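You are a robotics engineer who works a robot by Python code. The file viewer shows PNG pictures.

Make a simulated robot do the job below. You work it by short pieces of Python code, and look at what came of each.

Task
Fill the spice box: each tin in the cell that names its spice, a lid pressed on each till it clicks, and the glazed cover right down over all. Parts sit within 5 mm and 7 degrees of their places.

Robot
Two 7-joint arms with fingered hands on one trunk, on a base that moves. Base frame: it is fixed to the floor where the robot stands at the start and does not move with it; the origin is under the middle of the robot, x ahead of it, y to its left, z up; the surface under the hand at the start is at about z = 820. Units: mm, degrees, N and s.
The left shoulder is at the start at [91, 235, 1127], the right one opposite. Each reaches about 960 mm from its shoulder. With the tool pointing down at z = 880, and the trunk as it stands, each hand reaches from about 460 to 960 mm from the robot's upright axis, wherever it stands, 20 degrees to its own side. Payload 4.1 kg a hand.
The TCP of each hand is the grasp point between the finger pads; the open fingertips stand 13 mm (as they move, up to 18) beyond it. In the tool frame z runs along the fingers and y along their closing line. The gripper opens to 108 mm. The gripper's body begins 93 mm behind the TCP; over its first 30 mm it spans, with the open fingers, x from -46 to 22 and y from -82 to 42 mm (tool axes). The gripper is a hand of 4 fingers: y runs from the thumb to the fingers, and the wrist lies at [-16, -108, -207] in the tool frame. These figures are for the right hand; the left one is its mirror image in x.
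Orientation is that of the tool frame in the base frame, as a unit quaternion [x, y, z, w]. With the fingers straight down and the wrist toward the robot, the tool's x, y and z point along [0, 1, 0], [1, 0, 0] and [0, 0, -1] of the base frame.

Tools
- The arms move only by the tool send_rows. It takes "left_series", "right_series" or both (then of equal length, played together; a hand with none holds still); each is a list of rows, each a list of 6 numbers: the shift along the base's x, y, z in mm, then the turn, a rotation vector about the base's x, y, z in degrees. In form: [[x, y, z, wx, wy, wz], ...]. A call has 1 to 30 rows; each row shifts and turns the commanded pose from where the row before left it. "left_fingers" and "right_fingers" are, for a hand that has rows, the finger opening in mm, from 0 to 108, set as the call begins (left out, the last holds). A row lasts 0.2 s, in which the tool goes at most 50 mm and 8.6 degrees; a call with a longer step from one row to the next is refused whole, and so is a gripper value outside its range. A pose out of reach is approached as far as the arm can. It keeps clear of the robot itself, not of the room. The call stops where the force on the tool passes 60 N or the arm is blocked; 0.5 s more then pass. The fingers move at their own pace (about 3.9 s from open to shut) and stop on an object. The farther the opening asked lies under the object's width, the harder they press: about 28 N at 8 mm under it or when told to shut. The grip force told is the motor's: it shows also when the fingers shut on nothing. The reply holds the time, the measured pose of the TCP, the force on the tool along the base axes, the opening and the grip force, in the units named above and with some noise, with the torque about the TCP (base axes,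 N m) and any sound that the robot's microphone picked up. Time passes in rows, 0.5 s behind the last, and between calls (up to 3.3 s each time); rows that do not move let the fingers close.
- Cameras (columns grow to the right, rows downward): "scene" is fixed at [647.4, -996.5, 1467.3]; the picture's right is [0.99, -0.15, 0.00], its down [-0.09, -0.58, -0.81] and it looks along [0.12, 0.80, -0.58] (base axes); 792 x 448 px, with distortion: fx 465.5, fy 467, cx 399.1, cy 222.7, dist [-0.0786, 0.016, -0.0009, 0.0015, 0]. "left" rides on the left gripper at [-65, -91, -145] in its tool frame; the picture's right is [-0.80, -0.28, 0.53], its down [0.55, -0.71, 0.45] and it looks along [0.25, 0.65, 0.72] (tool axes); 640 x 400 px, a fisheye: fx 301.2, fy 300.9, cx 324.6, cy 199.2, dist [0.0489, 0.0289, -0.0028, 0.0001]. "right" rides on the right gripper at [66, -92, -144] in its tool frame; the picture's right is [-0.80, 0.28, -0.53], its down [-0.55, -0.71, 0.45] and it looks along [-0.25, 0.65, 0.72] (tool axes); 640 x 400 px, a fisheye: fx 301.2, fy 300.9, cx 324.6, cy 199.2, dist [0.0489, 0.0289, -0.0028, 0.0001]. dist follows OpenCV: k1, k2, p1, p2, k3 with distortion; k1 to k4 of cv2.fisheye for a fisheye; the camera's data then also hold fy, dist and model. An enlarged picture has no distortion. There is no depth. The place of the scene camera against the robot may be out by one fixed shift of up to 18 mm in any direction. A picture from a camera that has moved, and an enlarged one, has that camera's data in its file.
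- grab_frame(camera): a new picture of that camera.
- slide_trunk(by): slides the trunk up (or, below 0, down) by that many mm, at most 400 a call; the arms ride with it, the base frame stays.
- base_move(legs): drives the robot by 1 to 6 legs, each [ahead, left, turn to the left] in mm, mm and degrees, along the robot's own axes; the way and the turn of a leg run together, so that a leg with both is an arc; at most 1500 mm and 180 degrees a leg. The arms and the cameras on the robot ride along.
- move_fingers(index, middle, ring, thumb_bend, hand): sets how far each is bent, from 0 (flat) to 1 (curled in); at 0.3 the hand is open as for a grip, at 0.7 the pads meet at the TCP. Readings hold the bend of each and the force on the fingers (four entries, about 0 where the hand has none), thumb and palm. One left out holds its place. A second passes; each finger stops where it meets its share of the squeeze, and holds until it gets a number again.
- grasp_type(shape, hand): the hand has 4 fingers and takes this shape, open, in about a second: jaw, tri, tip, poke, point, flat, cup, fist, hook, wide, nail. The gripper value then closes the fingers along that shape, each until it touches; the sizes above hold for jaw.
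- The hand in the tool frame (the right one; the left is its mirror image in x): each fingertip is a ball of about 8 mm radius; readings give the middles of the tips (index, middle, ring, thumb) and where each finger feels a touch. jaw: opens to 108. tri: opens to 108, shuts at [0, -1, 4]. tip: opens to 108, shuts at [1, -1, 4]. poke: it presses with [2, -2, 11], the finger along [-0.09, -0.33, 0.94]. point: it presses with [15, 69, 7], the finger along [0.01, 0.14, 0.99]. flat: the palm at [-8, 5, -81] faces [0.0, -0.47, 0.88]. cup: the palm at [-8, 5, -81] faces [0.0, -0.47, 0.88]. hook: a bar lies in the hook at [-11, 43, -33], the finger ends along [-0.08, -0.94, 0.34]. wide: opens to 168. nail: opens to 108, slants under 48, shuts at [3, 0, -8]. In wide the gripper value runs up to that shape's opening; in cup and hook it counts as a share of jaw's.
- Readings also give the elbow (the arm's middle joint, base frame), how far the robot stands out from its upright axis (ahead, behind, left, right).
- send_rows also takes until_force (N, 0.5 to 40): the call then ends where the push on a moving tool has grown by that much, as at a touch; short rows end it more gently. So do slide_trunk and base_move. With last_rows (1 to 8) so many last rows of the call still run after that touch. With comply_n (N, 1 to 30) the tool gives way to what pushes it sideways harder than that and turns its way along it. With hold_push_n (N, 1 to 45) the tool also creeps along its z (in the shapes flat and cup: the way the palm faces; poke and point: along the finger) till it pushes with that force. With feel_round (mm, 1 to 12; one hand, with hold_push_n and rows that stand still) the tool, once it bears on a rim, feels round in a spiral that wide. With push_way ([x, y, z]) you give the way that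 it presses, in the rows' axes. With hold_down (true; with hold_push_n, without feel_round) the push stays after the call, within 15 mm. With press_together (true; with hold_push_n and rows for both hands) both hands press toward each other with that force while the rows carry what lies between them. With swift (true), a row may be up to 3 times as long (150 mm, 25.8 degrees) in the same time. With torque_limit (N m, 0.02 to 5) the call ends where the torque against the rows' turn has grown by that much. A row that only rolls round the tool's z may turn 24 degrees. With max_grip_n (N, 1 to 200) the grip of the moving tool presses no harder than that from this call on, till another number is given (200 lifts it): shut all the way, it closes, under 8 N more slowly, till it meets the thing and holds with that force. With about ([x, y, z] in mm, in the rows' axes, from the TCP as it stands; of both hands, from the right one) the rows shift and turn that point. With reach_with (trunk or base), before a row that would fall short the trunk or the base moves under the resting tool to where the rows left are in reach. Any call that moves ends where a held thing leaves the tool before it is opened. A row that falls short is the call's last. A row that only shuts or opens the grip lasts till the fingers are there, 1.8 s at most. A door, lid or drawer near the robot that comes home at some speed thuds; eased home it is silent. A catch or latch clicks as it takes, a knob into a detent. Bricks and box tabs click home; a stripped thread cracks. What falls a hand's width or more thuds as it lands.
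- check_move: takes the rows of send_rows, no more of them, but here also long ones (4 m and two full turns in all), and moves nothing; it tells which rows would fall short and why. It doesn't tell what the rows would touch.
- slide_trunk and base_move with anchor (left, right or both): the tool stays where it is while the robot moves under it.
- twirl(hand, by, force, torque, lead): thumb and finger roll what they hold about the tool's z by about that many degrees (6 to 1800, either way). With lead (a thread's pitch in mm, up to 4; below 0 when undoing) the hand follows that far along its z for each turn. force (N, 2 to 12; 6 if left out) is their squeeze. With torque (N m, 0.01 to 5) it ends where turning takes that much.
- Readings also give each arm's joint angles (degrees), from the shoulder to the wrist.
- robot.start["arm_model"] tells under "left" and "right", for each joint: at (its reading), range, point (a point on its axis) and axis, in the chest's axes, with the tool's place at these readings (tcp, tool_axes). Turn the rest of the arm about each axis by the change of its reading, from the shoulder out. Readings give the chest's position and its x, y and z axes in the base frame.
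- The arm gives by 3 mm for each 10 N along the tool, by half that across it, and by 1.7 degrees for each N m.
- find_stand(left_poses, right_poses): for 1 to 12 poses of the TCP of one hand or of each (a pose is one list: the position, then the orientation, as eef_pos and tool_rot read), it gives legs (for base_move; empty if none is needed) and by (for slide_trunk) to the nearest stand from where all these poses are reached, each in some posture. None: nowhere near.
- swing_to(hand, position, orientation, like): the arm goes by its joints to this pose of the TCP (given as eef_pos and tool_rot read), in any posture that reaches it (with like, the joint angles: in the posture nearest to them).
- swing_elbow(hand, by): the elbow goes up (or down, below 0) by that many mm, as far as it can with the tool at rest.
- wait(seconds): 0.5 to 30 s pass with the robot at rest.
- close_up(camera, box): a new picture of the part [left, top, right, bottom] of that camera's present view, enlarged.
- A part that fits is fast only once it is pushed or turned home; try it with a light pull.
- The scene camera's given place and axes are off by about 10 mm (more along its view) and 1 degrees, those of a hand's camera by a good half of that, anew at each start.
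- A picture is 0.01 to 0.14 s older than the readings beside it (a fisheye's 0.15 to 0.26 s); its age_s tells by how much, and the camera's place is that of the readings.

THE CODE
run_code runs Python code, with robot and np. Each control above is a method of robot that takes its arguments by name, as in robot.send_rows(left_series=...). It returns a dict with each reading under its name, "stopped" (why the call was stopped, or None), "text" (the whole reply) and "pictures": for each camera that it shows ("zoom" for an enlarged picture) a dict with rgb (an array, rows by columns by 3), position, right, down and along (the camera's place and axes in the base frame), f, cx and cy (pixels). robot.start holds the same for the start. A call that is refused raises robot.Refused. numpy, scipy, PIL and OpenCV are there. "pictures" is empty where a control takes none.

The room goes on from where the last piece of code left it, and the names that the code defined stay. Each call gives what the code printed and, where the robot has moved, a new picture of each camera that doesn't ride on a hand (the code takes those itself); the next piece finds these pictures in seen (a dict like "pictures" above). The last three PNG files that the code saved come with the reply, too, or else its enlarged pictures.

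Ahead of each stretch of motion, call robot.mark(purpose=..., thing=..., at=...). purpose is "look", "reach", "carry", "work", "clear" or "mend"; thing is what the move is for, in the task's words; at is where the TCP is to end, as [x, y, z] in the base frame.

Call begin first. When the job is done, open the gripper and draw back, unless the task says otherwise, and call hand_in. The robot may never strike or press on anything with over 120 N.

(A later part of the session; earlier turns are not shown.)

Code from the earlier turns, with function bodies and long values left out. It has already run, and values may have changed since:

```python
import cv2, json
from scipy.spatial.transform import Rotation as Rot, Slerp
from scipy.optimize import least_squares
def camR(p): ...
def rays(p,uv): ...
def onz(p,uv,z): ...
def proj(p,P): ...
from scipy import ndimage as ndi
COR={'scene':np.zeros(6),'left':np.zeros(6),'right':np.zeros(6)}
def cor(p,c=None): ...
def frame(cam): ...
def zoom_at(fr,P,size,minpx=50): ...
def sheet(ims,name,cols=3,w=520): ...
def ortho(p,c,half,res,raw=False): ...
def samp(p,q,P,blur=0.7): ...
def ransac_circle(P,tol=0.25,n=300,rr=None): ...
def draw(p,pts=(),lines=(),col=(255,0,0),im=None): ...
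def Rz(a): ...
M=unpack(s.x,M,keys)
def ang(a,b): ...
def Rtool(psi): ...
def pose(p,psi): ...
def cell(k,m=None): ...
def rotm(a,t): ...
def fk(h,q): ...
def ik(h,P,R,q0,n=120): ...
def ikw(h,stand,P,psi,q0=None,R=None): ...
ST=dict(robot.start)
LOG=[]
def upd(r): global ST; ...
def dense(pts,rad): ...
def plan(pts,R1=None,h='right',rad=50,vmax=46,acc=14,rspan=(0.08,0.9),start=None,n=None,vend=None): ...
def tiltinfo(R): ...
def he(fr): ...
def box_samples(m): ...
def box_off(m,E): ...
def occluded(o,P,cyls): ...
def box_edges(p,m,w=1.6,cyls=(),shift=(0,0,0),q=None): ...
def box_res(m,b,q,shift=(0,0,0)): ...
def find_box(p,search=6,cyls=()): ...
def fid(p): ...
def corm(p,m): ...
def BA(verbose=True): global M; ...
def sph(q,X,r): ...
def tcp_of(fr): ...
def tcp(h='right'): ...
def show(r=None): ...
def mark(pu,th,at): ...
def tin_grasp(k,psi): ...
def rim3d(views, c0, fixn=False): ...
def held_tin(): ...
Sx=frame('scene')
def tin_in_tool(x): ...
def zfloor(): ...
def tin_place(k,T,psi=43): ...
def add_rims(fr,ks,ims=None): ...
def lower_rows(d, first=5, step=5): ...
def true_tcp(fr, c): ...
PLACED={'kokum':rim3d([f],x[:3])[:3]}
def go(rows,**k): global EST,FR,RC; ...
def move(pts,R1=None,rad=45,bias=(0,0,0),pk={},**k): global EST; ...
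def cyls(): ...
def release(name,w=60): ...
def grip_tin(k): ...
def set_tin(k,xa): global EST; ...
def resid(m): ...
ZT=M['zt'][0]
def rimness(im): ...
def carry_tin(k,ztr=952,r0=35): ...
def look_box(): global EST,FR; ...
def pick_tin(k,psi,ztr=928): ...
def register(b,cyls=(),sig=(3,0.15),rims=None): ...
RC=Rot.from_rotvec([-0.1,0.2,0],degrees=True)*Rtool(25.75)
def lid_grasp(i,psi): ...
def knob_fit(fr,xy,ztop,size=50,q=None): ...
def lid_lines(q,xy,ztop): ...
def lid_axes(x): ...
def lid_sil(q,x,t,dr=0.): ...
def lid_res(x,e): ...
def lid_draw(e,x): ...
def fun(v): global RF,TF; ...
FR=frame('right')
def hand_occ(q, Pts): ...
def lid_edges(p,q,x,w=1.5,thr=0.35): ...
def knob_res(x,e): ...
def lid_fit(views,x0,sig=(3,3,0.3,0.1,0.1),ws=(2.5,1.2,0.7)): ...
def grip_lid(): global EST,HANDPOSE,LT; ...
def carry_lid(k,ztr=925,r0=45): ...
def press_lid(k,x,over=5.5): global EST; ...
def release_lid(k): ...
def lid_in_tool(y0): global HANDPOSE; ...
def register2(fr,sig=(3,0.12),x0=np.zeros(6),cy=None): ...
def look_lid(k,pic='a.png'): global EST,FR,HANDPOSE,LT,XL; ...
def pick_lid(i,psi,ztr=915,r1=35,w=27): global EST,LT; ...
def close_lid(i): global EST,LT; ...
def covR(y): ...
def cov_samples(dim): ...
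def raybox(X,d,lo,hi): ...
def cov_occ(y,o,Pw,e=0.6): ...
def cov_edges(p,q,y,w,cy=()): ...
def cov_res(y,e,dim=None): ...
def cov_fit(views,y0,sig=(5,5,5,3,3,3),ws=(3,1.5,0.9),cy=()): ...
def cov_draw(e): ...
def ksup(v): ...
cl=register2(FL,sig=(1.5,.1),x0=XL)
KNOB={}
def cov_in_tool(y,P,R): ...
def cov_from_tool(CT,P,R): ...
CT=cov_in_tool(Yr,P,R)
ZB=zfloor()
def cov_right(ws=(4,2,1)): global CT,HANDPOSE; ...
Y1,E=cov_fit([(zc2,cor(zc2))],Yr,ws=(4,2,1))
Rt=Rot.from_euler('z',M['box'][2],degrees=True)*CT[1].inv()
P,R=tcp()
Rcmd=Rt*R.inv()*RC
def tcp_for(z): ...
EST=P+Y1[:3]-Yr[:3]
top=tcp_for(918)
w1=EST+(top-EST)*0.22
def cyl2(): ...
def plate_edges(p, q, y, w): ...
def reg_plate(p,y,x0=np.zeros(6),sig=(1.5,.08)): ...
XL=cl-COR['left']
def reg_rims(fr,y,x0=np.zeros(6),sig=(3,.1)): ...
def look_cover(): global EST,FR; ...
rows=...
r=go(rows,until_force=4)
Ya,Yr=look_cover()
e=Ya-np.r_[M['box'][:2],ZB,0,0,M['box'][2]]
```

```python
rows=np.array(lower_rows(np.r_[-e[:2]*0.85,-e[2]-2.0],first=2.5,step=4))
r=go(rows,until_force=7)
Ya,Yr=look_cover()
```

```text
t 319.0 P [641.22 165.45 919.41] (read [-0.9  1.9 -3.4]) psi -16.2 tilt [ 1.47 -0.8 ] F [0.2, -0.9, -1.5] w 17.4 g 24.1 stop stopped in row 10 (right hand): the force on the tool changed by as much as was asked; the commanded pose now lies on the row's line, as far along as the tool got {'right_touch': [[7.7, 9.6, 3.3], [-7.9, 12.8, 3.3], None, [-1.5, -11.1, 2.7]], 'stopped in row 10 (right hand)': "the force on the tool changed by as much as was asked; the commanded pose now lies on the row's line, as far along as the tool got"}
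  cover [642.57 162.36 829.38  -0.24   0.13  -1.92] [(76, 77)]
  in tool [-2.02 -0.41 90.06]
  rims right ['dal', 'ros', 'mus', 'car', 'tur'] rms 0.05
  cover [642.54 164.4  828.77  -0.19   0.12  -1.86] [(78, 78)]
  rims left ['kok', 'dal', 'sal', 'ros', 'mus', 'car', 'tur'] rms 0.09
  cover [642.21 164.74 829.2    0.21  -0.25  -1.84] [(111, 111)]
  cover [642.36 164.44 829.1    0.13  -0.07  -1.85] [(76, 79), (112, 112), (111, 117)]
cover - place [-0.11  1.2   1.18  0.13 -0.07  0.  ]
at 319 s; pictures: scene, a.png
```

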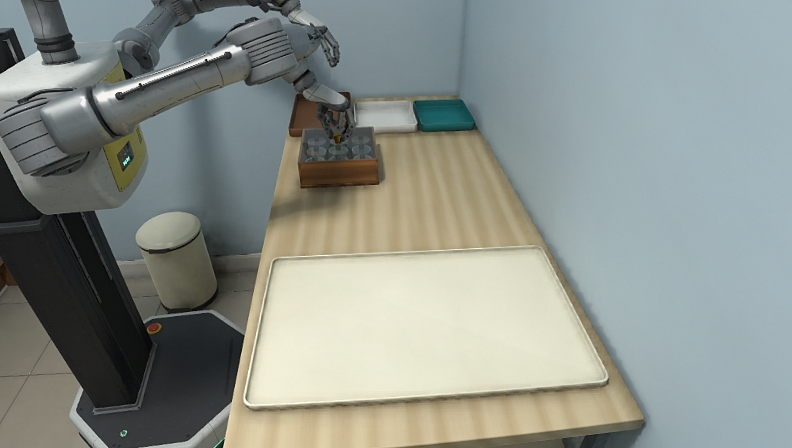

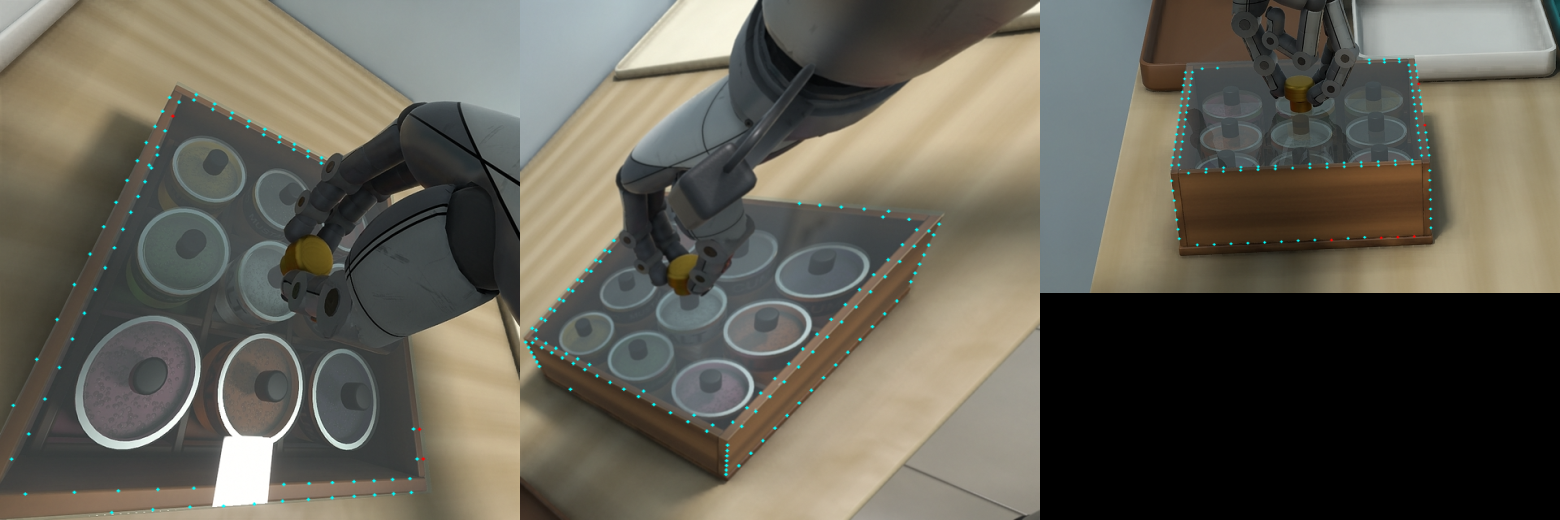

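```python
END=np.array([590,-130,1050.]);mark('clear','glazed cover',END)
go([[0]*6],right_fingers=46)
move([EST+[0,0,75],END],Rtool(-10),rad=[45],right_fingers=100)
HANDPOSE=tcp();FL=frame('left');c=np.r_[M['box'][:2],860];pl=zoom_at(FL,c,310);pS=zoom_at(Sx,c,220)
cl=reg_rims(FL,Ya,XL,(1.5,.08));Yf,Ef=cov_fit([(pl,cor(pl,cl)),(pS,cor(pS))],Ya,cy=cyl2())
print('cover - place',Yf-np.r_[M['box'][:2],ZB,0,0,M['box'][2]])
sheet([pl,pS,zoom_at(Sx,[560,65,835],70,30),zoom_at(FL,[543,265,835],90)],'a.png',2,780)
print([l.get('heard') for l in LOG if l.get('heard')])
```

```text
t 320.6 P [639.97 166.62 917.07] (read [-0.1  0.6  0.3]) psi -16.2 tilt [ 1.3  -0.92] F [-0.5, 0.1, 0.2] w 45.3 g 0.1 stop None {'left_mean force': [0.22, -0.16, -0.17], 'right_mean force': [0.12, 0.17, 0.06]}
t 323.6 P [ 589.78 -132.37 1048.56] (read [-0.3  0.8 -1.4]) psi -9.9 tilt [-0.02  0.08] F [-0.2, 0.0, -0.2] w 100.7 g 0.0 stop None {}
  rims left ['kok', 'cum', 'dal', 'chi', 'sal', 'ros', 'mus', 'car', 'tur'] rms 0.07
  cover [642.28 164.3  829.1    0.12  -0.09  -1.84] [(149, 150), (105, 115)]
cover - place [-0.19  1.06  1.18  0.12 -0.09  0.02]
['snap', 'snap', 'snap', 'snap', 'snap', 'snap', 'snap', 'snap', 'snap']
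at 324 s; pictures: scene, a.png
```

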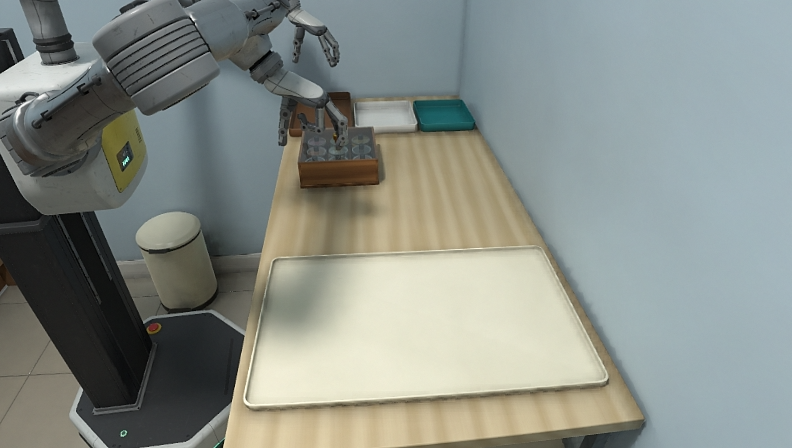

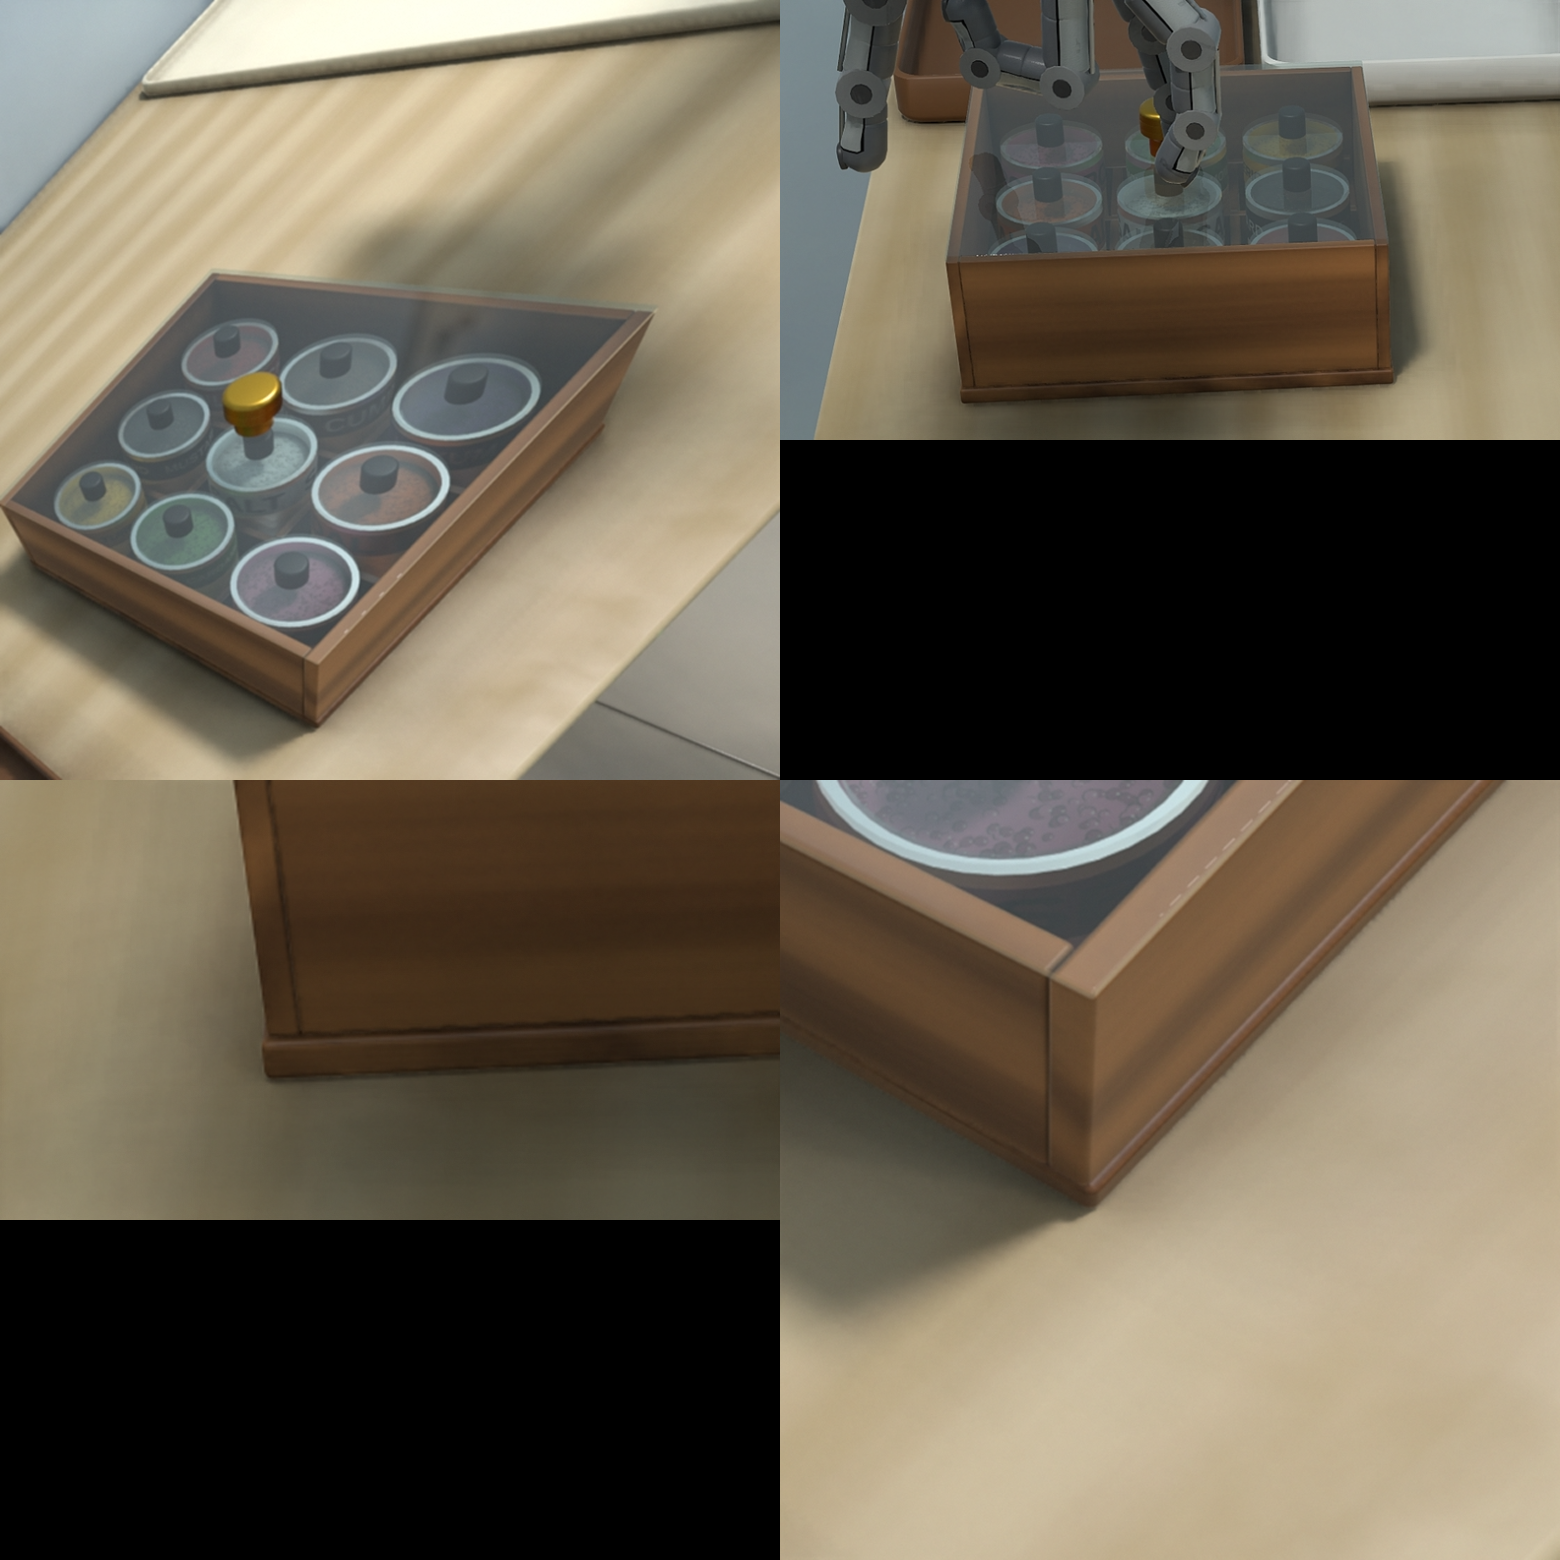

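Request:
hand_in()

```text
Handed in.
```

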